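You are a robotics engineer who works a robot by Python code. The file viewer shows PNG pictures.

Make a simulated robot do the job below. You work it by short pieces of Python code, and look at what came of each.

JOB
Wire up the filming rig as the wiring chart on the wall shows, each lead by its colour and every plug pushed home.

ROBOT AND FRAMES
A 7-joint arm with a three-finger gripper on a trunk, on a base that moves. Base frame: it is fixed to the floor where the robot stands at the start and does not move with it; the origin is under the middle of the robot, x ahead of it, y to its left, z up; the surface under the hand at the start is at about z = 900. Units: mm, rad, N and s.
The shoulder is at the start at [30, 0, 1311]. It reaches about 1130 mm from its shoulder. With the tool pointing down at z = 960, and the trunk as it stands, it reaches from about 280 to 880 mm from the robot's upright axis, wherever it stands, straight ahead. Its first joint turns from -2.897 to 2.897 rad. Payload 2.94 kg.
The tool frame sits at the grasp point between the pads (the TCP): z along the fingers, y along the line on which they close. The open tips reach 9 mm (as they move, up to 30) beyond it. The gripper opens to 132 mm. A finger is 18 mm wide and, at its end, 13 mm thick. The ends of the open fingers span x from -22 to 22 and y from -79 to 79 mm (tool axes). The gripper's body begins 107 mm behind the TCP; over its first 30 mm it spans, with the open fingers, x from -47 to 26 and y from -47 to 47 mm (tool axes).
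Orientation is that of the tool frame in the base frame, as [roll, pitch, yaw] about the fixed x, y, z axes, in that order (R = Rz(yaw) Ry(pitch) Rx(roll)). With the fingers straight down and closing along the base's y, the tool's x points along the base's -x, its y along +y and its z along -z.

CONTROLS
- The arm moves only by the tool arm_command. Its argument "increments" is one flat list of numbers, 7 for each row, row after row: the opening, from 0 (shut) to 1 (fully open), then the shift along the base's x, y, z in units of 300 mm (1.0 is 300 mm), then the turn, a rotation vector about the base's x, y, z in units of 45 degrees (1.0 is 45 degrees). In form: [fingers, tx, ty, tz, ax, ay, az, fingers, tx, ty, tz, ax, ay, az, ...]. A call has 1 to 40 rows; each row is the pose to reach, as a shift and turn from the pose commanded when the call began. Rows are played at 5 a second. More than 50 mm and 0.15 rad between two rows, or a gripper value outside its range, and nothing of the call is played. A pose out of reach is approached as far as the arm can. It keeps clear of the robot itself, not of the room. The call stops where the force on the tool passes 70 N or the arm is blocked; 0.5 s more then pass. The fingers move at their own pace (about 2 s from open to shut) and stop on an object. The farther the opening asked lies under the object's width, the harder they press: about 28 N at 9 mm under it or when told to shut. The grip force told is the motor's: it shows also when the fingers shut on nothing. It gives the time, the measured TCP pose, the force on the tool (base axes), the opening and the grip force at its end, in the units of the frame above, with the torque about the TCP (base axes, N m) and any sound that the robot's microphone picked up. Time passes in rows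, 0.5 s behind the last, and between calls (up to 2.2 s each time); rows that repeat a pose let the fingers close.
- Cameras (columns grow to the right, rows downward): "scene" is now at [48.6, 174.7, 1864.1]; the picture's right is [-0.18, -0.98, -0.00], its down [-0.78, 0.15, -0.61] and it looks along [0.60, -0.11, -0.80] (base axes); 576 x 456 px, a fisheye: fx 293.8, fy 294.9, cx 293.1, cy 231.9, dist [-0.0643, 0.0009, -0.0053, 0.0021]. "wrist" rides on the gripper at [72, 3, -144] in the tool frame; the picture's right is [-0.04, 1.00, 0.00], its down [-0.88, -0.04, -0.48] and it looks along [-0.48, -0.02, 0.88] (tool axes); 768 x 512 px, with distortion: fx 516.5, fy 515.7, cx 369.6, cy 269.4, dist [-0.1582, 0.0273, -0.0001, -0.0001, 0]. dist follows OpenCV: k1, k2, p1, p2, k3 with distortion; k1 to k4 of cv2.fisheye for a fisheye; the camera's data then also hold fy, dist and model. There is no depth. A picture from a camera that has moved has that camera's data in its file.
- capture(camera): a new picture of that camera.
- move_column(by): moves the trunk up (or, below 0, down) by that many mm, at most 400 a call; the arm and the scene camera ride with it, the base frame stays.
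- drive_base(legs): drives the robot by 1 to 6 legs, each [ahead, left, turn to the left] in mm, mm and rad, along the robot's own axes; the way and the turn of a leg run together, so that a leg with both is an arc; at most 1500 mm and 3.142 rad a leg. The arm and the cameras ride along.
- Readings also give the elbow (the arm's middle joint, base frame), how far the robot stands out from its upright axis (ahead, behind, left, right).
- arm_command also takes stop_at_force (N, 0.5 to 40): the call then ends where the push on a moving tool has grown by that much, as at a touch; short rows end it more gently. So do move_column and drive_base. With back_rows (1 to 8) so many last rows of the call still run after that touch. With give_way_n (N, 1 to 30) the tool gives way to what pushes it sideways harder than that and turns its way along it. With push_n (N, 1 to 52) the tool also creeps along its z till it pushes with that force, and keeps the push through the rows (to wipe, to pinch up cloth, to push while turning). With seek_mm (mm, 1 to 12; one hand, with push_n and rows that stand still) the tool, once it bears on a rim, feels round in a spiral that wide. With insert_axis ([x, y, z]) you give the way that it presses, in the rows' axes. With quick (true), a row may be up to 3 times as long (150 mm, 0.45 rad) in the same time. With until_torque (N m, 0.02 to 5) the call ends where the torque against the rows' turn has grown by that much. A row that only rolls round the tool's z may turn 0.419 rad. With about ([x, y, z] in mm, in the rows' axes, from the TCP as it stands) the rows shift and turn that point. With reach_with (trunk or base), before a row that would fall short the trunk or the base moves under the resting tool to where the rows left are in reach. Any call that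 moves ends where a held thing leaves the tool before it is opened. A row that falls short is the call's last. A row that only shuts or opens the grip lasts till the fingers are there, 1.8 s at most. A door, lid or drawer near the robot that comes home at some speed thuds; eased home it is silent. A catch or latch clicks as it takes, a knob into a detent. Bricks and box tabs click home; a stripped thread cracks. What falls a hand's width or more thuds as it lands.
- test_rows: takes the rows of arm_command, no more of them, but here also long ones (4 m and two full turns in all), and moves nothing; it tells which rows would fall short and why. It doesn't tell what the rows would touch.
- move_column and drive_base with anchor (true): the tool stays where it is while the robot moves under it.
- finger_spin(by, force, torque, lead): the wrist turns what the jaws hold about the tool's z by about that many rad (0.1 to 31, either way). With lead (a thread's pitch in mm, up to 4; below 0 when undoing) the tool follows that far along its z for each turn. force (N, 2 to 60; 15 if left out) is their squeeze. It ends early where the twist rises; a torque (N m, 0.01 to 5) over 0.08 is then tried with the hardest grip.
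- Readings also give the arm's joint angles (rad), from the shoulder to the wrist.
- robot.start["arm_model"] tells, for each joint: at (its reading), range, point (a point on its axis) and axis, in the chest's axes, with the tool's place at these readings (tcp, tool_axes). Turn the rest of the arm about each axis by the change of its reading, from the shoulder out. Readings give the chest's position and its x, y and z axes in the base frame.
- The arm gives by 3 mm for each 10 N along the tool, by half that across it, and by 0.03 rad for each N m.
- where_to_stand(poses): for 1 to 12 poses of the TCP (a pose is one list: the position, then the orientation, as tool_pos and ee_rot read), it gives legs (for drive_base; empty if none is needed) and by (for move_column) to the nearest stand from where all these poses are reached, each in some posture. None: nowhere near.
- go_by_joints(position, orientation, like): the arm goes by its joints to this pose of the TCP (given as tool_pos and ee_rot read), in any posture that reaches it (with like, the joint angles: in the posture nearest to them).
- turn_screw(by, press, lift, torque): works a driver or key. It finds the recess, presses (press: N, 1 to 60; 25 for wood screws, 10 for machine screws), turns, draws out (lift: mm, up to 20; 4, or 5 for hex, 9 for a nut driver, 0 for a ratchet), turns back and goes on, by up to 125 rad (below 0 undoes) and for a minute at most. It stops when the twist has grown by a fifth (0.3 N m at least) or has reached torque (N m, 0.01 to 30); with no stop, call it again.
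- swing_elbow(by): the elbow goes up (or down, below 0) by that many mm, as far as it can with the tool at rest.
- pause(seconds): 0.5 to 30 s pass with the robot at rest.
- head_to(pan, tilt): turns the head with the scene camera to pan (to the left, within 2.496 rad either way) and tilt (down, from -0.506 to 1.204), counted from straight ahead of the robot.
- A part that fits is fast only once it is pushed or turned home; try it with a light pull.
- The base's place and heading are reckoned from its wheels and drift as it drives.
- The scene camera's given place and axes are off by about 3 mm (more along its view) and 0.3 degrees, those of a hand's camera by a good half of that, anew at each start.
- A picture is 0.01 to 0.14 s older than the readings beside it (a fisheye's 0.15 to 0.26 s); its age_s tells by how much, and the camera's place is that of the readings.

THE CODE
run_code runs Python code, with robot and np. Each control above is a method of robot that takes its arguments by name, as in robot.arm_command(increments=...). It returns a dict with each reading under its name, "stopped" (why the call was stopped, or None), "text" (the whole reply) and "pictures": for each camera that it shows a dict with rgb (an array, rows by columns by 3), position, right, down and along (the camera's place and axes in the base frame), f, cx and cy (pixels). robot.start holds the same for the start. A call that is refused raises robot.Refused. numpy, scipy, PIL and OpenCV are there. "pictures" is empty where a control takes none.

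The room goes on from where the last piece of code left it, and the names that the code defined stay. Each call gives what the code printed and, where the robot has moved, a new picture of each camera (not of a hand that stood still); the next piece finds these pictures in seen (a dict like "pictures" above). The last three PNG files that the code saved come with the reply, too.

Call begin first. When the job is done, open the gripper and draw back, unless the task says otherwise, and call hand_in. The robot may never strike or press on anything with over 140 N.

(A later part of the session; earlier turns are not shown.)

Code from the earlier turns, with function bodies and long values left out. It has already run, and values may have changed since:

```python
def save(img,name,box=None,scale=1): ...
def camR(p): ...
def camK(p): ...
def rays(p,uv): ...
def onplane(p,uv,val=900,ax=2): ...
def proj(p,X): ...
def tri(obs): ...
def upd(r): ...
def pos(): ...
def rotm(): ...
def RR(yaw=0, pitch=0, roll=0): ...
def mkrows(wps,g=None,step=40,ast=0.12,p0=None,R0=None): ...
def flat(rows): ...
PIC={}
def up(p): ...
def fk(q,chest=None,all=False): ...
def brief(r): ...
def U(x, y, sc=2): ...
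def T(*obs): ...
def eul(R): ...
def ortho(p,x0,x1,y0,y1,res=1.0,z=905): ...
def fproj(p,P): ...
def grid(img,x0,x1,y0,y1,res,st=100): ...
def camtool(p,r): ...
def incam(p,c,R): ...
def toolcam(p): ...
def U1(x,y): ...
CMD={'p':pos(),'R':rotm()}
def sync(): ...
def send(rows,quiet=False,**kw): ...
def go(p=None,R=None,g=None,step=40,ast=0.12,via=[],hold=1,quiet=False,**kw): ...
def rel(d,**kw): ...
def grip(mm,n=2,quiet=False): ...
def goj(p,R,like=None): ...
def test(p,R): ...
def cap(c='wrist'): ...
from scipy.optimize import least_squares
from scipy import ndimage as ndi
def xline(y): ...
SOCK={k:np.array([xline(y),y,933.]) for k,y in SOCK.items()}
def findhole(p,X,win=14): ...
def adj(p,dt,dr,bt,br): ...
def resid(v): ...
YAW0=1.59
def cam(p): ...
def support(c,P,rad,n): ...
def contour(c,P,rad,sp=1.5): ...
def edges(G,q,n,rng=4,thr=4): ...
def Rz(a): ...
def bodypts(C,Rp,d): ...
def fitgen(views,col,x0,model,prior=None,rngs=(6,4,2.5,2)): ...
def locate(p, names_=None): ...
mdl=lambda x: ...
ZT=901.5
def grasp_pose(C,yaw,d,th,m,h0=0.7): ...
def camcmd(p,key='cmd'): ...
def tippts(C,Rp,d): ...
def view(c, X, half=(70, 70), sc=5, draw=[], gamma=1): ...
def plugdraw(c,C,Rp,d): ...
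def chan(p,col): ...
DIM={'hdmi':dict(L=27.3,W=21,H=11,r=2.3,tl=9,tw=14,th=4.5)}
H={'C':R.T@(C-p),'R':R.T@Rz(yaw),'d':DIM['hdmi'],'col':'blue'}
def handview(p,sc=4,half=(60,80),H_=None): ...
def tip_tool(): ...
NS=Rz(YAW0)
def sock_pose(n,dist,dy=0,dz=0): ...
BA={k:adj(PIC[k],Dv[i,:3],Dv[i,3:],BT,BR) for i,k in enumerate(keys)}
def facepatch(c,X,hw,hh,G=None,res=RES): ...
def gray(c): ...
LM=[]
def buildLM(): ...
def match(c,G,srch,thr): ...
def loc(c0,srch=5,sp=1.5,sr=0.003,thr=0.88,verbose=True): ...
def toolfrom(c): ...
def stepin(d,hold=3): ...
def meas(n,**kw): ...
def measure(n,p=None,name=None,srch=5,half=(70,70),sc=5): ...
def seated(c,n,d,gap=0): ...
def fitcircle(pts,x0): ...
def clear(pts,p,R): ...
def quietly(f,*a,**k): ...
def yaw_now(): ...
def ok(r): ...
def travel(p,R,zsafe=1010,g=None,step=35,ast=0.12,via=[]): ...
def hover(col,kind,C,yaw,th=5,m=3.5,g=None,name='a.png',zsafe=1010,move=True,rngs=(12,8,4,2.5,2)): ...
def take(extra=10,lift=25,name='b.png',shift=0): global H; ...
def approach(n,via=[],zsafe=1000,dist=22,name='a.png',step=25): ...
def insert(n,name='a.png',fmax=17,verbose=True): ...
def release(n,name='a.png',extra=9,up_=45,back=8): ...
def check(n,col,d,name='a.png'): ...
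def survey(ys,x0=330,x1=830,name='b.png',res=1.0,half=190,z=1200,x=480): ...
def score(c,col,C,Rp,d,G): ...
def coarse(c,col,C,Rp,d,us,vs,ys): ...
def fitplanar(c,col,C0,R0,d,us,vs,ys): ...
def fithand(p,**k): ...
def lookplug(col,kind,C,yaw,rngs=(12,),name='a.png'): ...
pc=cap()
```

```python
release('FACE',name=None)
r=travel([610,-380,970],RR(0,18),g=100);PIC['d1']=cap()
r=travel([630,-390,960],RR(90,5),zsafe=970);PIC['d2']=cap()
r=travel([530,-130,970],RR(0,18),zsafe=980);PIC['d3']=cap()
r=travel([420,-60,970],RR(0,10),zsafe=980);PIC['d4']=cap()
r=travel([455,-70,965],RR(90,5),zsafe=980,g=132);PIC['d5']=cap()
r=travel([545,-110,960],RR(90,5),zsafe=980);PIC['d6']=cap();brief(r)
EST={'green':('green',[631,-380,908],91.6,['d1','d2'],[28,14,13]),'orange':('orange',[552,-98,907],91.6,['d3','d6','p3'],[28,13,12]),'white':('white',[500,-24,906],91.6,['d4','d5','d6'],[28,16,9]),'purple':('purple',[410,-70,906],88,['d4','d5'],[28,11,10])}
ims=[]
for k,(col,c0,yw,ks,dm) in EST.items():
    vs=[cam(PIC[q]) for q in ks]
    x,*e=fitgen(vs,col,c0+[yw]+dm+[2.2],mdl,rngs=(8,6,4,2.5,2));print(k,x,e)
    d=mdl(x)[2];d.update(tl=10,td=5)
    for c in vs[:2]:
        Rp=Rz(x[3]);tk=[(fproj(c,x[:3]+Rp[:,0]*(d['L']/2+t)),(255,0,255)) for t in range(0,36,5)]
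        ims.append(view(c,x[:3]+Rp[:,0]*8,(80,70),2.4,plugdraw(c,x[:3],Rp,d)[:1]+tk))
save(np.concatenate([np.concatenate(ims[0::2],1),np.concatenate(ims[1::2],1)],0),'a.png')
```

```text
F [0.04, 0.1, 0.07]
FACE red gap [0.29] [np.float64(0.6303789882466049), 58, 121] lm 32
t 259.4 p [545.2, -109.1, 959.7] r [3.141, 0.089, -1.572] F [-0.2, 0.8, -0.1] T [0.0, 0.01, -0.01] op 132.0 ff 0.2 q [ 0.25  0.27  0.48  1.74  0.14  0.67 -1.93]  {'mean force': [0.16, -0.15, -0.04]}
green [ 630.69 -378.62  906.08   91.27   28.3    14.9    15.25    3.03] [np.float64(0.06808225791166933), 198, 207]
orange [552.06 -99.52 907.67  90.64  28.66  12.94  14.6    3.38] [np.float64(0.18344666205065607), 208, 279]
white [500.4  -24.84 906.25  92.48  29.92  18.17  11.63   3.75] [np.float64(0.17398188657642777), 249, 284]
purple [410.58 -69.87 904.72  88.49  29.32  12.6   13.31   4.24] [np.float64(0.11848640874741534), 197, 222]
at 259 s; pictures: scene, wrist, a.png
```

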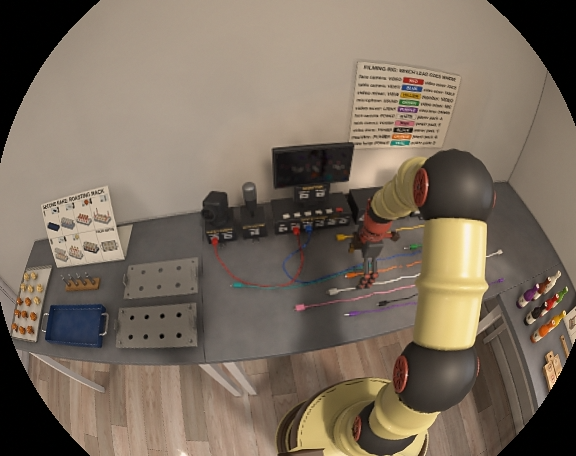

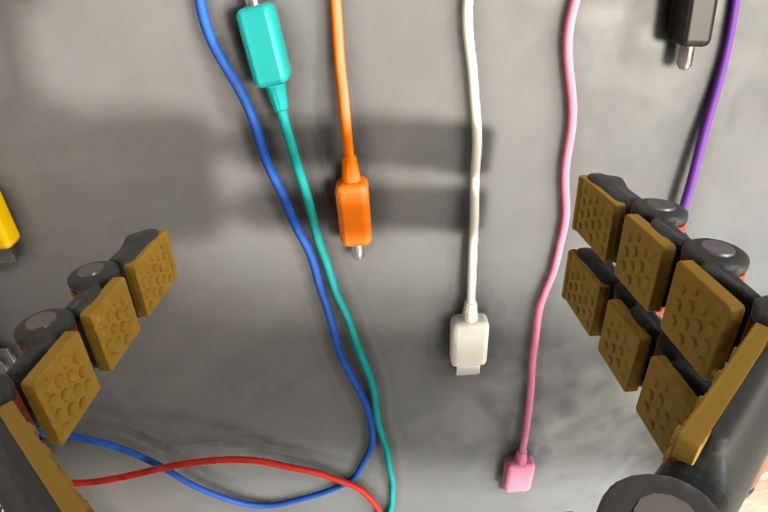

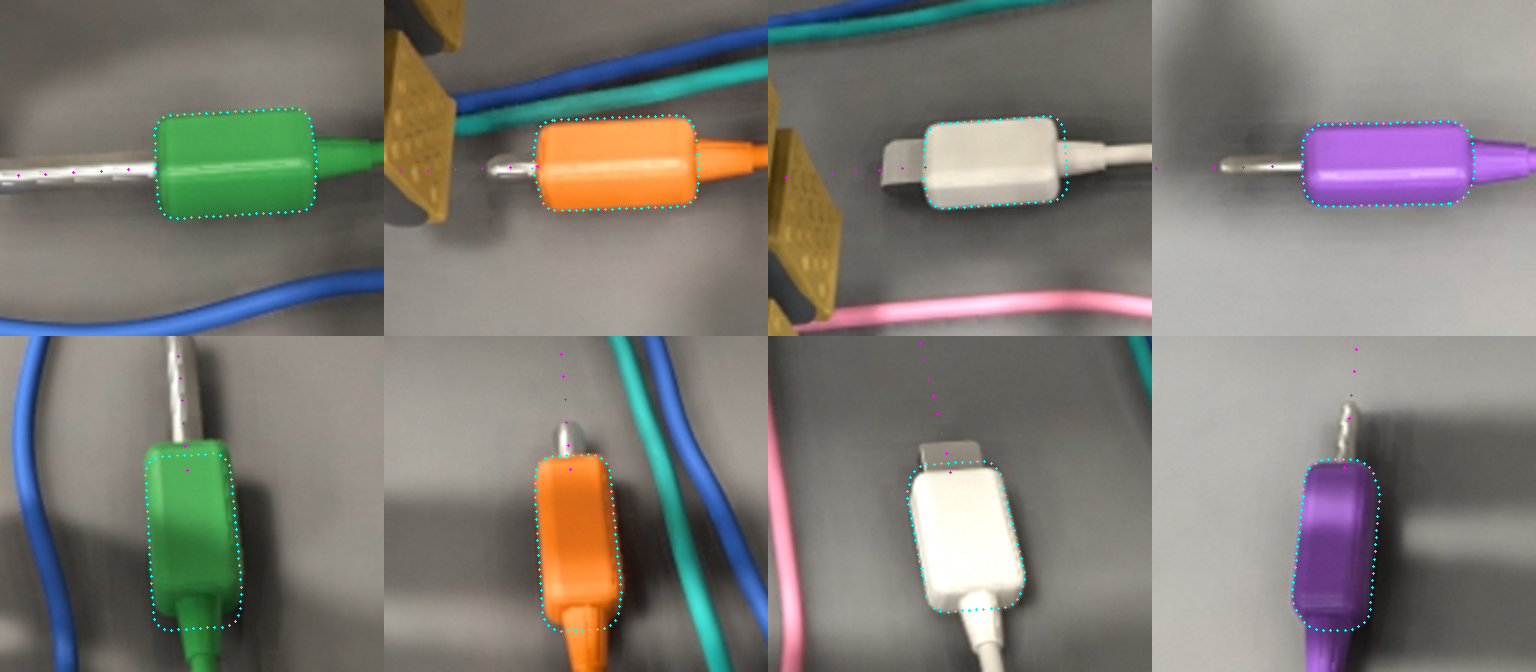

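```python
EST['yellow']=('yellow',[719.5,-104.6,907],92,['p1','p2','p3'],[27.3,21,11])
EST['green']=('green',[630.7,-379,908],91.3,['d1','d2'],[27.5,14,14]);EST['orange']=('orange',[552,-99,907],91,['d3','d6'],[27.5,13,13]);EST['white']=('white',[500.4,-24,906],92,['d4','d5','d6'],[27.5,17,10]);EST['purple']=('purple',[410.5,-70,906],88.5,['d4','d5'],[27.5,12,12])
ims=[]
for k,(col,c0,yw,ks,dm) in EST.items():
    for j,q in enumerate(ks):
        c=cam(PIC[q]);d0=dict(L=dm[0],W=dm[1],H=dm[2],r=2.3)
        x,C,Rp,t=fitplanar(c,col,np.array([c0[0],c0[1],ZT+dm[2]/2]),Rz(yw),d0,np.arange(-4,4.1,.5),np.arange(-3,3.1,.5),[0])
        side=abs(camR(c)[:,0]@Rp[:,0])>.7
        if side: m=lambda x:(C+Rp@np.array([x[0],x[1],(x[4]-dm[2])/2]),Rp@Rz(x[2]),dict(L=x[3],W=dm[1],H=x[4],r=2.3));x0=[0,0,0,dm[0],dm[2]]
        else: m=lambda x:(C+Rp@np.array([x[0],x[1],0]),Rp@Rz(x[2]),dict(L=x[3],W=x[4],H=dm[2],r=2.3));x0=[0,0,0,dm[0],dm[1]]
        x,*e=fitgen([c],col,x0,m,rngs=(3,2.5,2));print(k,q,'L,H' if side else 'L,W',x[3:],np.round(e,2))
        if j==0:
            C,Rp,d=m(x);tk=[(fproj(c,C+Rp[:,0]*(d['L']/2+t)),(255,0,255)) for t in range(0,36,5)]
            ims.append(view(c,C+Rp[:,0]*15,(90,35),4,plugdraw(c,C,Rp,dict(d,tl=1,td=1))[:1]+tk))
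save(np.concatenate([np.concatenate(ims[0:2],0),np.concatenate(ims[2:4],0)],1),'a.png')
```

```text
green d1 L,H [27.67 14.74] [  0.06 120.   123.  ]
green d2 L,W [27.89 14.58] [  0.18 108.   122.  ]
orange d3 L,H [28.06 12.46] [  0.14 115.   117.  ]
orange d6 L,W [27.06 12.97] [  0.17  92.   113.  ]
white d4 L,H [27.62 10.72] [  0.07 101.   101.  ]
white d5 L,W [27.57 17.51] [  0.1 108.  109. ]
white d6 L,W [29.11 17.86] [  0.18  82.   102.  ]
purple d4 L,H [27.83 10.05] [  0.16 109.   113.  ]
purple d5 L,W [27.02 11.75] [  0.14 100.   109.  ]
yellow p1 L,H [27.38 11.56] [  0.19  87.   101.  ]
yellow p2 L,W [28.21 21.31] [  0.18 142.   157.  ]
yellow p3 L,W [28.61 21.52] [  0.3 101.  125. ]
at 259 s; pictures: a.png
```

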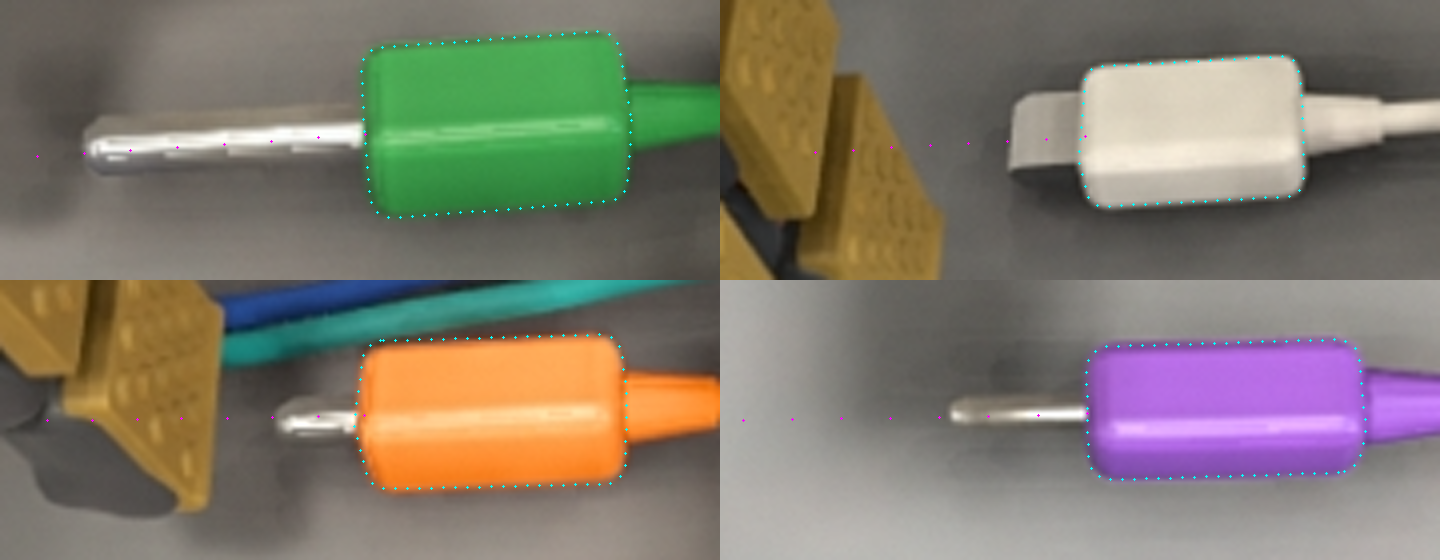

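```python
DIM['mic']=dict(L=27.5,W=14.3,H=14.3,r=2.3,tl=30,td=6.35)
DIM['dc']=dict(L=27.5,W=12.8,H=12.6,r=2.3,tl=9.5,td=5.5)
DIM['usb']=dict(L=27.3,W=17.3,H=10.4,r=2.3,tl=9.5,tw=12,th=4.5)
DIM['jack']=dict(L=27.4,W=11.4,H=11,r=2.3,tl=14,td=3.5)
hover('green','mic',[630.7,-379],91.3,7,3.5,name=None,zsafe=980)
take(extra=7,shift=-0.7)
e=approach('SOUND',via=[([665,-200,990],RR(88,7)),([665,120,1000],RR(70,7))])
```

```text
plug [ 627.83 -378.72  908.65] 90.7 err 0.13 106/121 sc 47
q [0.618, 0.757, 0.281, 1.127, 0.113, 1.051, -2.271]
refit [ 0.48 -1.55  0.  ] touch at h0 0.2 [0.45, -0.02, 1.31]
opening 15.0 15.0 ff 27.7 [-0.13, -0.31, -0.15]
hand fit [ 0.1   0.08 -0.18] err 0.21 114/131 sc 40
hand fit [-0.11 -0.13  0.19] err 0.16 119/131 sc 37
loc n 32 good 32 med 0.07 dx [-0.29  0.23 -1.58] dr [ 0.74 -1.41  1.61] ['FACE', 'FC_P', 'FC_V', 'MIC', 'SOUND']
tip rel SOUND [-21.4    0.32   0.07] ang [-0.05  0.12  0.34]
F [0.39, -0.11, -0.35] op 15.0 q [-0.314, 0.565, 0.389, 1.344, -0.059, 0.716, 0.33]
   tip [-5.55 -0.58 -0.73] ang [-0.2  -0.32 -0.16]
at 288 s; pictures: scene, wrist, b.png, a.png
```

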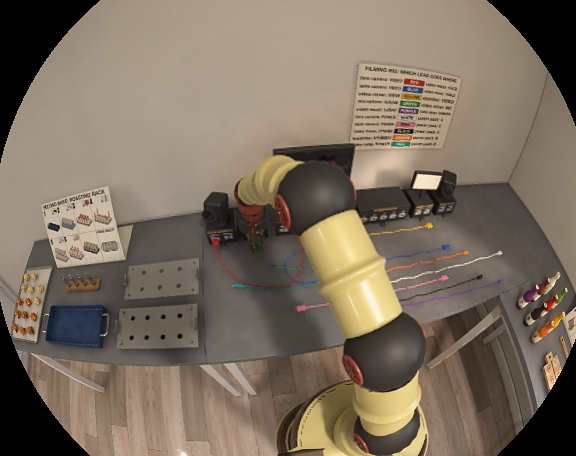

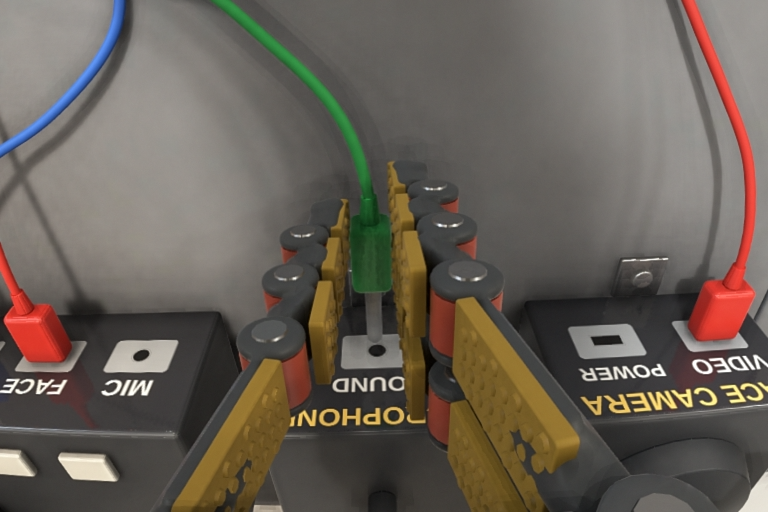

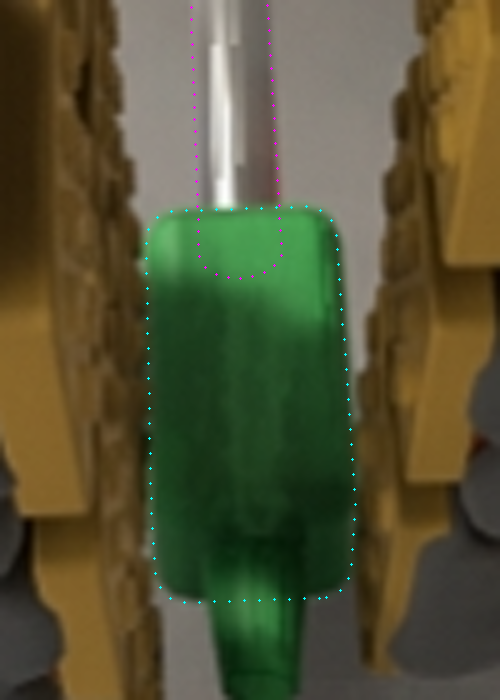

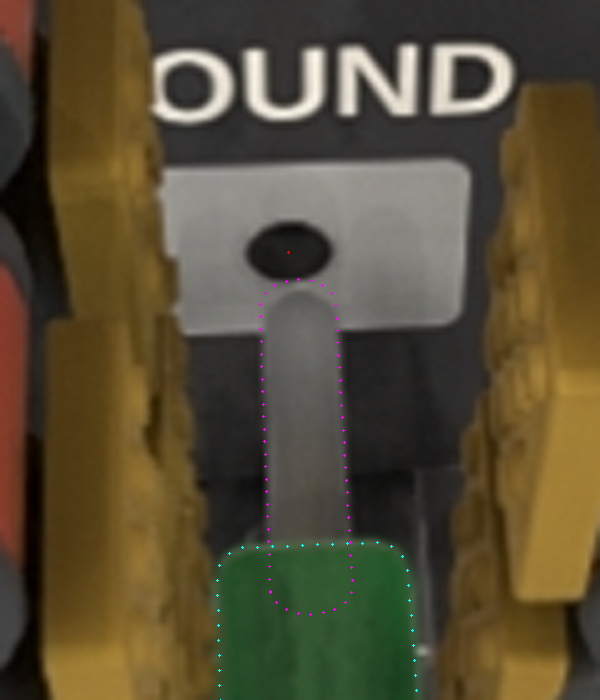

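```python
res=insert('SOUND',name=None)
if res=='home':
    release('SOUND',back=15);survey([150,-160])
```

```text
x-3.3 y0.3 z0.2 F0,0,0 | x-1.3 y0.0 z-0.7 F0,-0,-0 | x-1.2 y0.3 z0.1 F0,0,-0 | x-0.2 y0.2 z0.2 F0,0,-0 | x1.6 y0.0 z-0.6 F-1,1,0 | x2.6 y0.1 z-0.1 F-2,0,1 | x4.6 y0.1 z0.2 F-0,1,1 | x6.3 y0.1 z0.1 F-2,1,3 | x9.7 y0.3 z0.4 F-0,-1,1 | x10.0 y0.3 z0.4 F-2,-0,1 | x11.7 y0.4 z0.3 F-4,-1,1 | x14.6 y0.4 z0.4 F-3,-1,0 | x16.7 y0.4 z0.4 F-3,0,0 | x17.7 y0.4 z0.4 F-6,-1,1 | x18.5 y0.4 z0.4 F-9,-2,1 | x19.4 y0.4 z0.3 F-12,-1,1 | x23.2 y0.4 z0.3 F-10,1,1 | x24.4 y0.4 z0.3 F-9,1,1 | x25.8 y0.4 z0.3 F-10,1,1 | x27.2 y0.3 z0.3 F-9,1,1 | x27.6 y0.3 z0.3 F-10,-1,1 | x29.2 y0.3 z0.3 F-10,-1,2 snap | x29.5 y0.3 z0.2 F-12,-1,2 | x29.5 y0.3 z0.1 F-16,-1,2
SOUND home ['snap'] e [29.51  0.33  0.15]
F [-0.21, 0.01, 0.12]
SOUND green gap [0.32] [np.float64(0.5441612517042387), 57, 104] lm 29
at 325 s; pictures: scene, wrist, a.png, b.png
```

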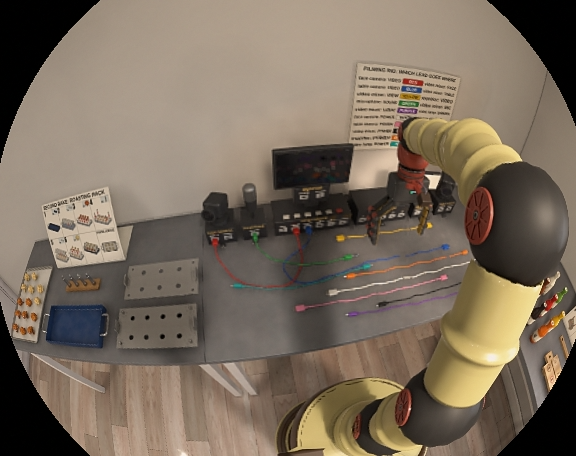

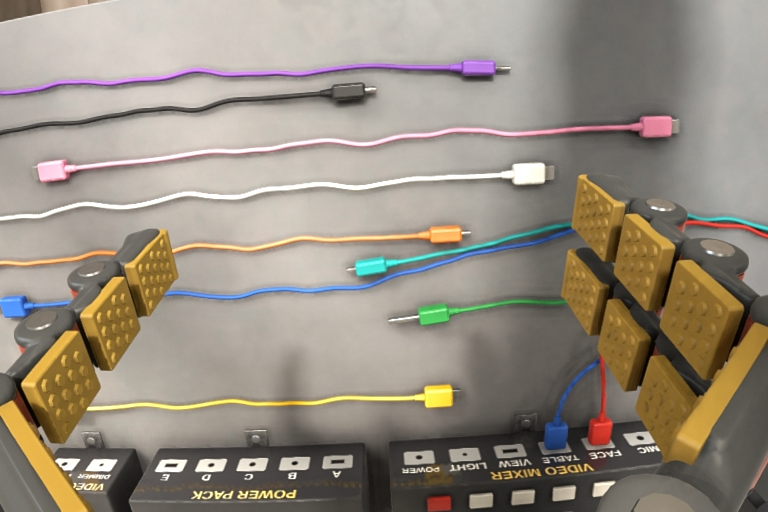

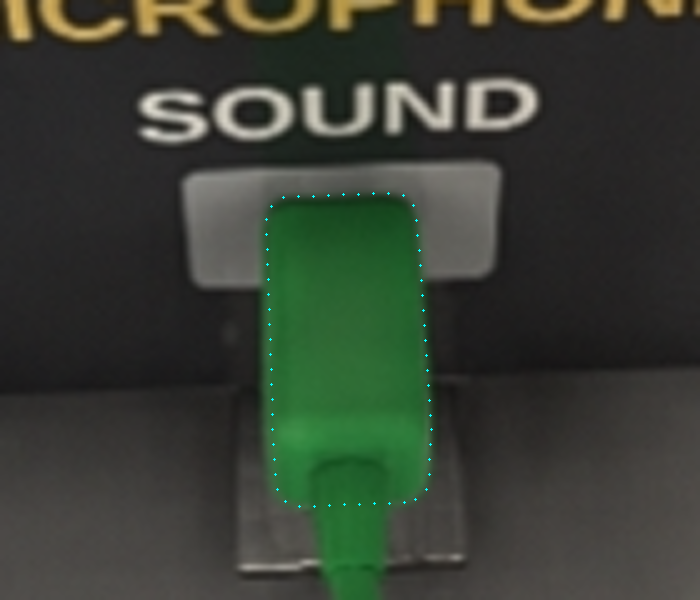

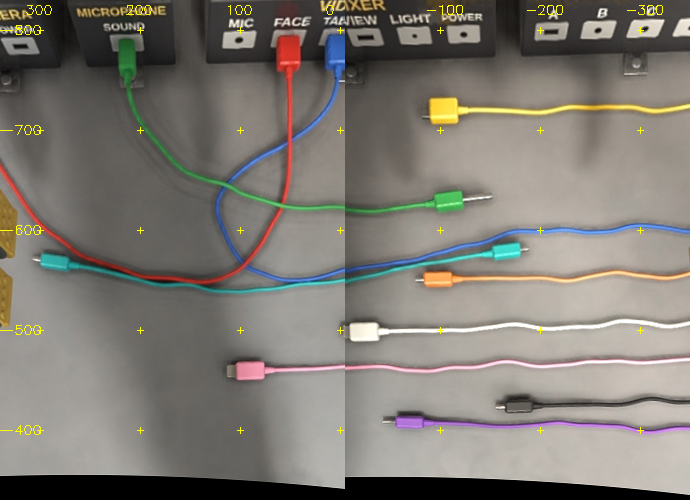

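```python
hover('green','mic',[628,-109],-83,5,3.5,name=None,zsafe=990)
take(extra=8,name=None)
e=approach('MIC',via=[([640,0,1020],RR(-50,5))],zsafe=1010,name=None)
res=insert('MIC',name=None)
if res=='home': release('MIC')
```

```text
plug [ 628.11 -109.57  908.65] -82.0 err 0.17 105/121 sc 55
q [0.119, 0.393, 0.494, 1.515, -0.131, 0.723, 1.426]
refit [1.06 0.5  0.  ] touch at h0 -2.2 [0.79, -1.33, 3.11]
opening 15.3 15.3 ff 27.5 [-0.28, -0.34, -0.07]
hand fit [ 0.58 -0.39 -1.94] err 0.20 121/133 sc 42
hand fit [-0.19  0.1  -0.78] err 0.13 126/134 sc 33
loc n 29 good 29 med 0.12 dx [ 0.35  0.12 -0.03] dr [-1.06 -1.6  -1.19] ['MIC', 'SOUND', 'TABLE', 'VIEW']
tip rel MIC [-22.01   0.29  -0.83] ang [ 0.03  0.03 -0.94]
F [0.09, -0.35, 0.24] op 15.3 q [-0.152, 0.52, 0.438, 1.354, -0.012, 0.735, 0.082]
   tip [-5.35 -0.36  0.43] ang [-0.17 -0.29  0.1 ]
x-3.8 y-0.4 z-0.6 F-0,0,-0 | x-1.8 y0.3 z0.5 F0,-0,-1 | x-0.8 y0.2 z-0.4 F-0,0,-0 | x0.2 y0.2 z-0.4 F-0,-0,-0 | x1.5 y0.2 z-0.1 F-0,0,-0 | x2.5 y0.2 z-0.1 F-0,-0,-0 | x3.4 y-0.0 z-0.8 F-2,-0,-1 | x6.2 y-0.2 z-1.1 F-0,-0,-1 | x8.4 y-0.0 z-1.3 F0,-1,-1 | x10.4 y-0.3 z-1.3 F-1,-0,-0 | x11.8 y-0.4 z-1.3 F-2,-0,0 | x15.1 y-0.3 z-1.4 F-3,-2,-0 | x16.3 y-0.4 z-1.4 F-3,-1,0 | x17.9 y-0.4 z-1.4 F-3,-0,0 | x19.1 y-0.5 z-1.5 F-6,-0,2 | x20.1 y-0.6 z-1.9 F-9,0,2 | x23.0 y-0.6 z-2.2 F-11,0,3 | x24.6 y-0.6 z-2.3 F-9,-1,0 | x25.5 y-0.6 z-2.3 F-9,-2,0 | x27.4 y-0.6 z-2.3 F-10,-1,0 | x28.2 y-0.6 z-2.2 F-9,-1,0 | x29.8 y-0.5 z-2.3 F-10,0,1 snap | x30.0 y-0.5 z-2.3 F-10,1,-1 | x30.8 y-0.5 z-2.3 F-11,-1,1 | x30.8 y-0.5 z-2.3 F-12,1,-0 | x30.9 y-0.6 z-2.4 F-17,-0,1
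MIC home ['snap'] e [30.86 -0.56 -2.4 ]
F [-0.29, 0.11, 0.17]
MIC green gap [0.41] [np.float64(0.3702844628715525), 68, 109] lm 27
at 383 s; pictures: scene, wrist, a.png
```

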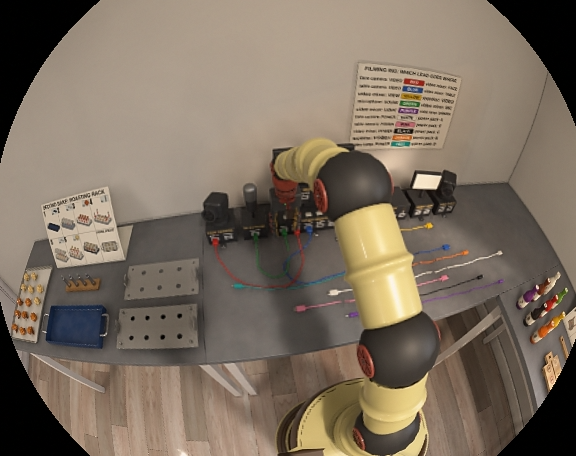

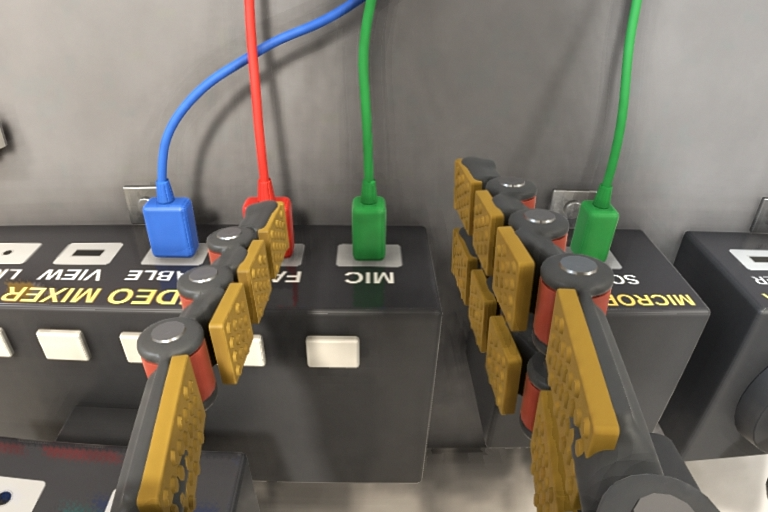

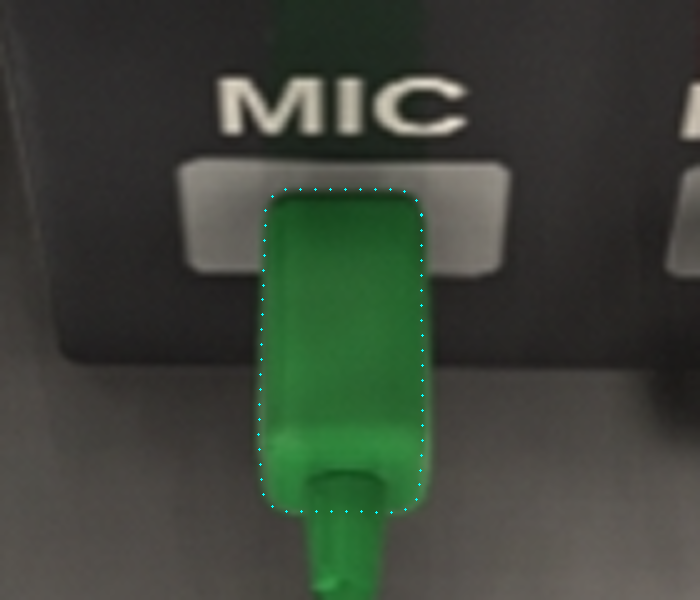

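```python
hover('yellow','hdmi',[719.5,-104.6],92,5,3.5,name=None,zsafe=1010,g=38)
take(extra=9,name=None)
e=approach('VIEW',via=[([690,-60,1000],RR(60,5))],zsafe=1000,name=None)
res=insert('VIEW',name=None)
if res=='home': release('VIEW',extra=8);survey([-100,-450])
```

```text
plug [ 718.47 -102.96  907.  ] 92.0 err 0.20 109/136 sc 65
q [0.208, 0.641, 0.389, 1.194, 0.11, 0.939, -1.876]
refit [ 0.13 -1.07  0.  ] touch at h0 -1.6 [-0.68, 0.11, 1.45]
opening 21.1 21.1 ff 27.6 [-0.21, -0.07, 0.03]
hand fit [ 1.19 -0.07  0.23] err 0.42 88/143 sc 49
hand fit [ 0.18 -0.29 -0.15] err 0.31 92/143 sc 51
loc n 22 good 21 med 0.16 dx [-0.49 -0.05 -0.03] dr [-0.49 -0.69  1.87] ['A', 'FACE', 'MIC', 'MX_P', 'VIEW']
tip rel VIEW [-21.5   -0.94  -0.84] ang [ 0.07  0.15 -0.18]
F [-0.1, 0.04, -0.03] op 20.8 q [0.052, 0.553, 0.429, 1.293, 0.01, 0.77, -0.082]
   tip [-5.05  0.28  0.63] ang [-0.01 -0.19 -0.11]
x-3.4 y-0.2 z-0.0 F0,0,0 | x-1.4 y0.3 z0.3 F-0,-0,0 | x-0.4 y-0.1 z-0.6 F0,-0,-0 | x0.9 y0.6 z-0.7 F0,-0,-1 | x1.6 y0.3 z-0.7 F-1,0,-1 | x2.3 y0.5 z-0.7 F-2,-1,-1 | x2.8 y0.6 z-0.8 F-4,-1,0 | x3.5 y0.4 z-0.8 F-7,-1,1 | x4.3 y0.3 z-0.8 F-7,-1,2 | x5.0 y0.2 z-0.8 F-9,1,2 | x5.4 y0.2 z-0.8 F-10,0,2 | x6.0 y0.2 z-0.8 F-12,0,2 | x9.6 y0.1 z-0.9 F-8,0,-0 snap | x9.7 y0.1 z-0.9 F-10,-1,0 | x9.7 y0.1 z-0.9 F-13,-0,1 | x9.7 y0.1 z-0.9 F-15,-2,2
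VIEW home ['snap'] e [ 9.73  0.09 -0.92]
F [0.0, 0.19, 0.32]
VIEW yellow gap [0.18] [np.float64(0.4578078892081976), 72, 120] lm 21
at 439 s; pictures: scene, wrist, a.png, b.png
```

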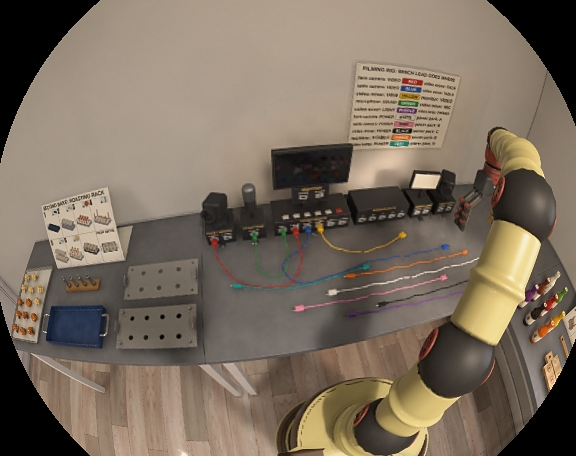

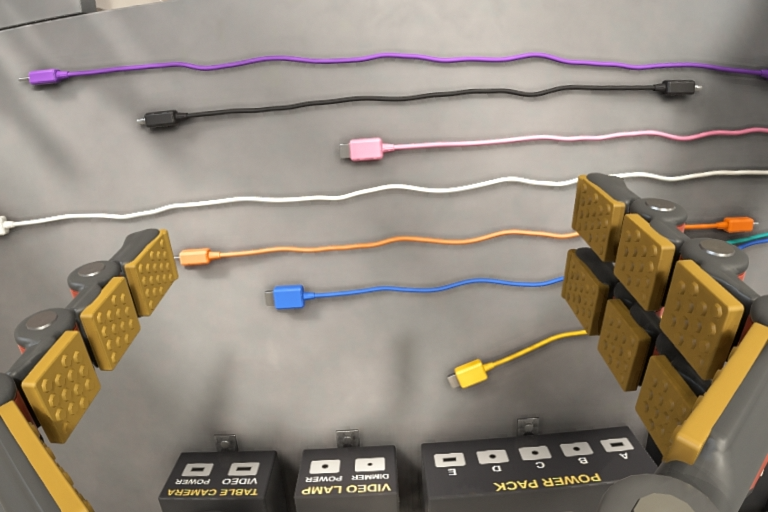

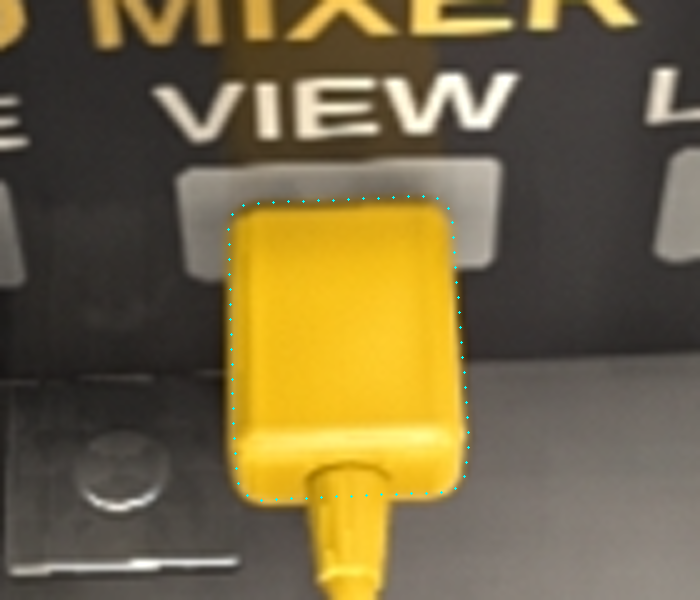

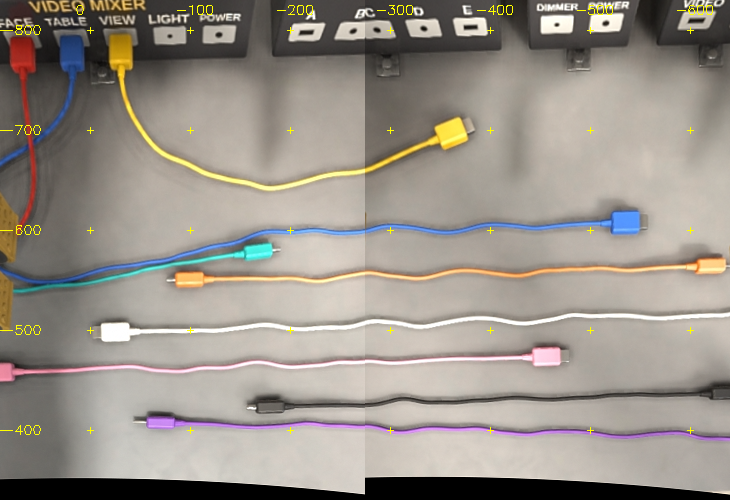

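```python
print(onplane(BA['m2'],[U(1009,385),U(1030,200),U(1048,5)],830,0),onplane(BA['m1'],[U(653,360),U(636,180),U(618,5)],823,0))
hover('yellow','hdmi',[697,-362],-65,12,4,name=None,zsafe=1020,g=38)
take(extra=9,name=None)
e=approach('MON_V',via=[([660,-200,1030],RR(-60,12)),([670,20,1080],RR(-30,12)),([700,70,1090],RR(-10,12))],zsafe=1000)
```

```text
[[ 830.   -143.25 1086.35]
 [ 830.   -143.19 1138.9 ]
 [ 830.   -142.75 1185.08]] [[ 823.    125.16 1086.44]
 [ 823.    124.85 1138.56]
 [ 823.    125.25 1181.35]]
plug [ 697.37 -360.6   907.  ] -67.4 err 0.31 100/135 sc 71
q [0.436, 0.611, 0.435, 1.189, -0.188, 0.75, 0.826]
refit [-0.01 -0.21  0.  ] touch at h0 -1.0 [-0.67, -0.76, 2.11]
opening 20.8 20.8 ff 28.1 [0.39, -0.14, -0.13]
hand fit [ 1.06 -0.45 -0.09] err 0.81 52/125 sc 46
hand fit [-0.01  0.06 -0.17] err 0.25 100/142 sc 52
loc n 52 good 52 med 0.15 dx [-1.19  0.72 -0.62] dr [-0.46 -1.65  0.56] ['FACE', 'LIGHT', 'MIC', 'MON_P', 'MON_V', 'MX_P', 'SOUND', 'TABLE', 'VIEW']
tip rel MON_V [-20.82   0.23   0.01] ang [-0.04 -0.1  -0.02]
F [0.12, -0.02, -0.15] op 20.8 q [-0.026, 0.478, 0.38, 1.227, 0.002, 0.838, -0.009]
   tip [-5.97  0.03  0.81] ang [-0.05 -0.12 -0.01]
at 466 s; pictures: scene, wrist, a.png
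```

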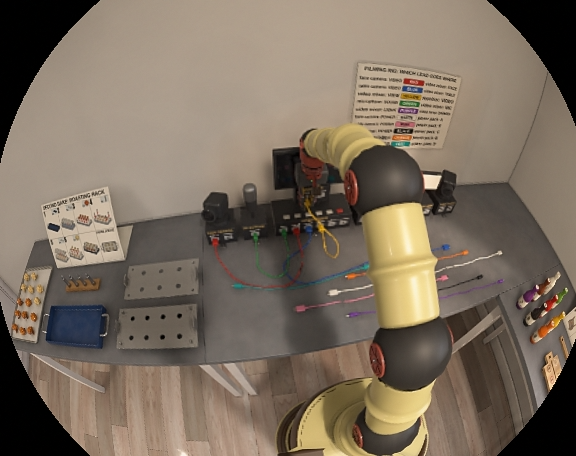

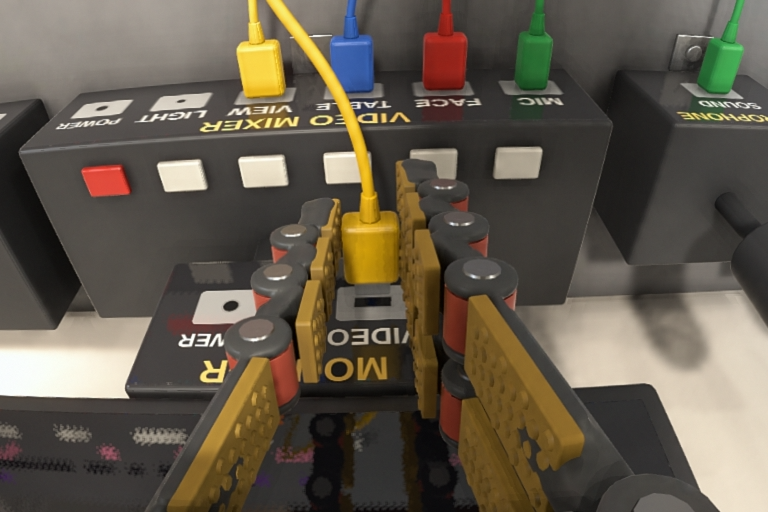

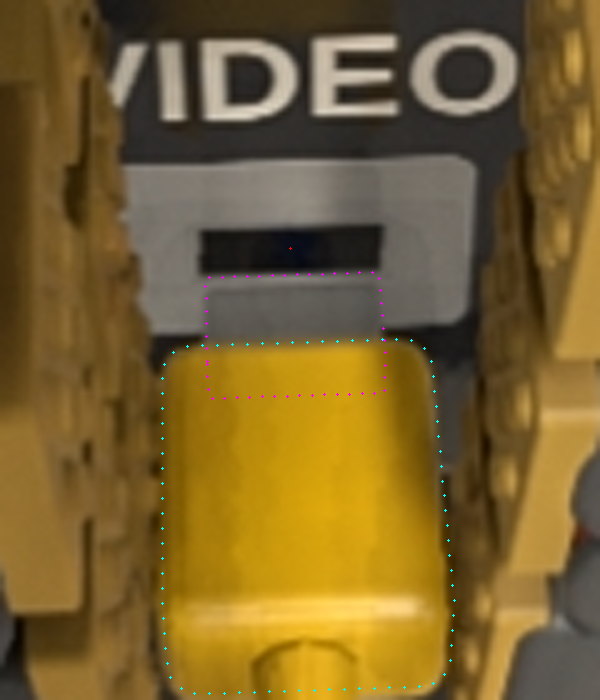

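```python
res=insert('MON_V',name=None)
if res=='home': release('MON_V',back=25,up_=40);survey([150,-130])
```

```text
x-3.8 y-0.2 z-1.1 F0,-0,-0 | x-2.4 y0.8 z-0.1 F0,0,-0 | x-0.3 y0.6 z0.0 F0,-0,-0 | x0.0 y0.1 z-1.0 F-0,-0,-0 | x1.3 y0.1 z-1.2 F0,0,-0 | x2.5 y0.1 z-1.2 F-2,0,-0 | x3.0 y0.1 z-1.2 F-3,0,-0 | x3.7 y0.1 z-1.2 F-6,0,-0 | x4.9 y0.0 z-1.2 F-7,0,0 | x5.5 y-0.0 z-1.2 F-9,1,1 | x6.3 y0.0 z-1.2 F-12,-1,1 | x8.7 y-0.1 z-1.2 F-10,1,0 snap | x9.5 y-0.0 z-1.2 F-9,-1,0 | x10.0 y0.0 z-1.2 F-9,-1,0 | x10.1 y0.0 z-1.3 F-12,-1,1 | x10.1 y0.1 z-1.3 F-15,-1,2
MON_V home ['snap'] e [10.13  0.06 -1.26]
F [-0.19, -0.14, 0.08]
MON_V yellow gap [0.1] [np.float64(0.5444671175724238), 63, 113] lm 51
at 493 s; pictures: scene, wrist, a.png, b.png
```

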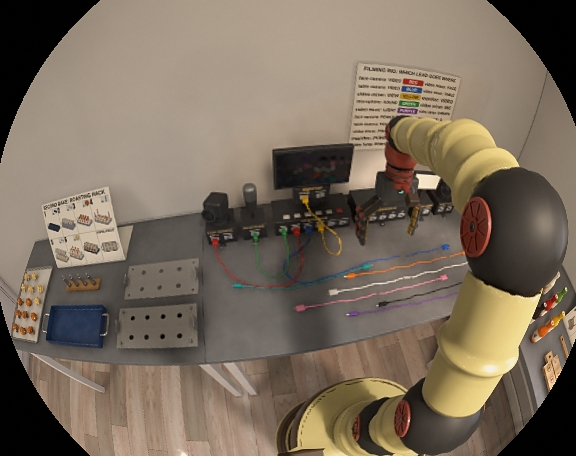

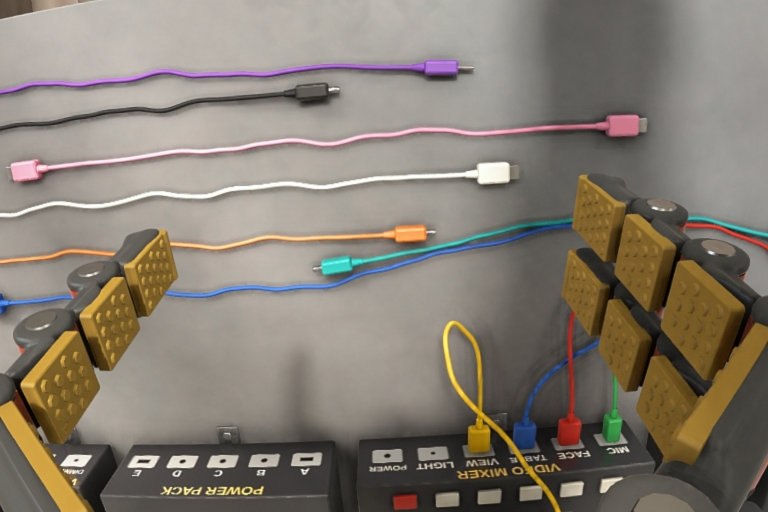

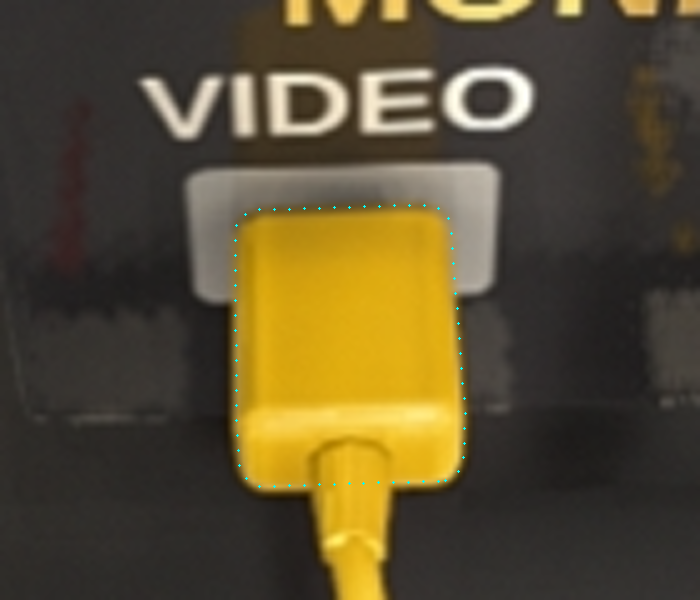

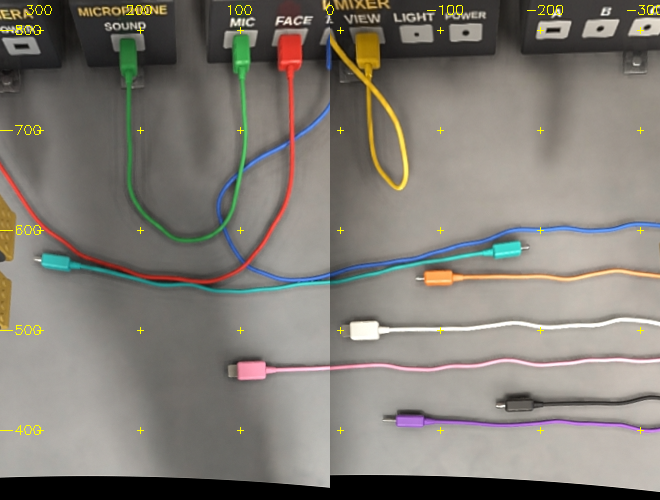

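```python
def remap(p_list,srch=14):
    global NS,YAW0
    Ts=[]
    for p in p_list:
        c0=cam(p);c,M=loc(c0,srch=srch,sp=10,sr=0.01);c,M=loc(c,srch=3,sp=1,sr=0.003)
        if len(M)<10: continue
        ns=sorted(set(m[0] for m in M));Xs=np.array([SOCK[n] for n in ns])
        Y=(Xs-c['position'])@camR(c)@camR(c0).T+c0['position'];Ts.append((Xs,Y))
    A=np.concatenate([t[0] for t in Ts]);B=np.concatenate([t[1] for t in Ts]);m=A.mean(0)
    f=lambda x:((A-m)@Rz(x[3]).T+m+x[:3]-B).ravel()
    x=least_squares(f,np.zeros(4)).x;print('map shift',x,'rms',f(x).std())
    tf=lambda X:(np.array(X,float)-m)@Rz(x[3]).T+m+[x[0],x[1],0]
    for n in SOCK: SOCK[n]=tf(SOCK[n])
    for i,l in enumerate(LM): LM[i]=(l[0],l[1],tf(l[2]),*l[3:])
    YAW0+=x[3];NS=Rz(YAW0)
    return tf
def drive(dy):
    r=upd(robot.drive_base(legs=[[0,dy,0]]));brief(r);print(r['robot x, y, heading'],r['stands out'])
    sync();return r
r=drive(-230)
r=goj([620,-450,1100],RR(0,15),like=r['joint angles'])
pa=cap()
r=go([670,-600,1030],RR(0,22),hold=3);pb=cap()
r=go([670,-300,1020],RR(0,20),hold=3);pc=cap()
tf=remap([pa,pb,pc])
r=go([690,-520,1060],RR(-25,20),hold=3);pd=cap()
save(up(pb),'a.png',(150,0,650,400),2);save(up(pd),'b.png',(150,0,650,400),2)
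```

```text
t 495.3 p [482.8, -353.1, 1200.7] r [3.14, -0.174, -3.136] F [-0.3, 0.2, 0.6] T [-0.01, 0.01, 0.01] op 132.0 ff 0.0 q [ 0.26 -0.    0.37  1.64 -0.04  1.3  -0.24]  
[1.1, -226.4, 0.003] [583.0, 270.0, 273.0, 270.0]
t 497.4 p [620.3, -449.5, 1099.4] r [-3.141, 0.264, -3.14] F [1.0, 0.6, -0.8] T [-0.01, -0.01, 0.03] op 132.0 ff 0.2 q [ 0.41  0.15  0.46  1.55  0.15  0.75 -0.51]  
t 500.0 p [670.7, -600.9, 1030.0] r [-3.139, 0.381, -3.141] F [0.6, -0.4, -0.4] T [0.04, 0.0, -0.02] op 132.0 ff 0.0 q [ 0.61  0.42  0.47  1.3   0.35  0.66 -0.86]  {'mean force': [0.42, -0.09, 0.1]}
t 503.0 p [668.5, -299.8, 1021.2] r [-3.139, 0.348, 3.139] F [-1.0, -0.1, -0.4] T [-0.01, 0.0, -0.03] op 132.0 ff 0.1 q [ 0.14  0.18  0.54  1.61  0.1   0.46 -0.22]  {'mean force': [0.09, 0.39, 0.21]}
loc n 35 good 35 med 0.11 dx [-1.8  -2.9  -0.43] dr [-0.38 -0.07 -3.2 ] ['D', 'DIM', 'E', 'L_P', 'TC_V']
loc n 35 good 35 med 0.11 dx [-0.    0.01 -0.01] dr [-0.01 -0.02 -0.02] ['D', 'DIM', 'E', 'L_P', 'TC_V']
loc n 22 good 22 med 0.21 dx [ 0.62 -6.44  1.31] dr [2.21 0.42 3.55] ['L_P', 'TC_P', 'TC_V']
loc n 22 good 22 med 0.20 dx [ 0.01 -0.06  0.  ] dr [0.11 0.04 0.17] ['L_P', 'TC_P', 'TC_V']
loc n 28 good 28 med 0.07 dx [-0.67 -3.7   0.53] dr [ 0.16 -2.73 -0.78] ['A', 'B', 'C', 'D', 'E', 'L_P']
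loc n 28 good 28 med 0.06 dx [-0.02  0.   -0.02] dr [-0.   -0.08 -0.  ] ['A', 'B', 'C', 'D', 'E', 'L_P']
map shift [ 0.61  4.13 -0.61  0.02] rms 0.7655384847354958
t 505.7 p [691.0, -521.6, 1058.6] r [3.138, 0.346, 2.703] F [0.5, -0.5, 0.1] T [-0.01, 0.0, 0.02] op 132.0 ff 0.2 q [ 0.43  0.34  0.44  1.39 -0.    0.62  0.02]  {'mean force': [0.0, -0.31, -0.11]}
at 506 s; pictures: scene, wrist, a.png, b.png
```

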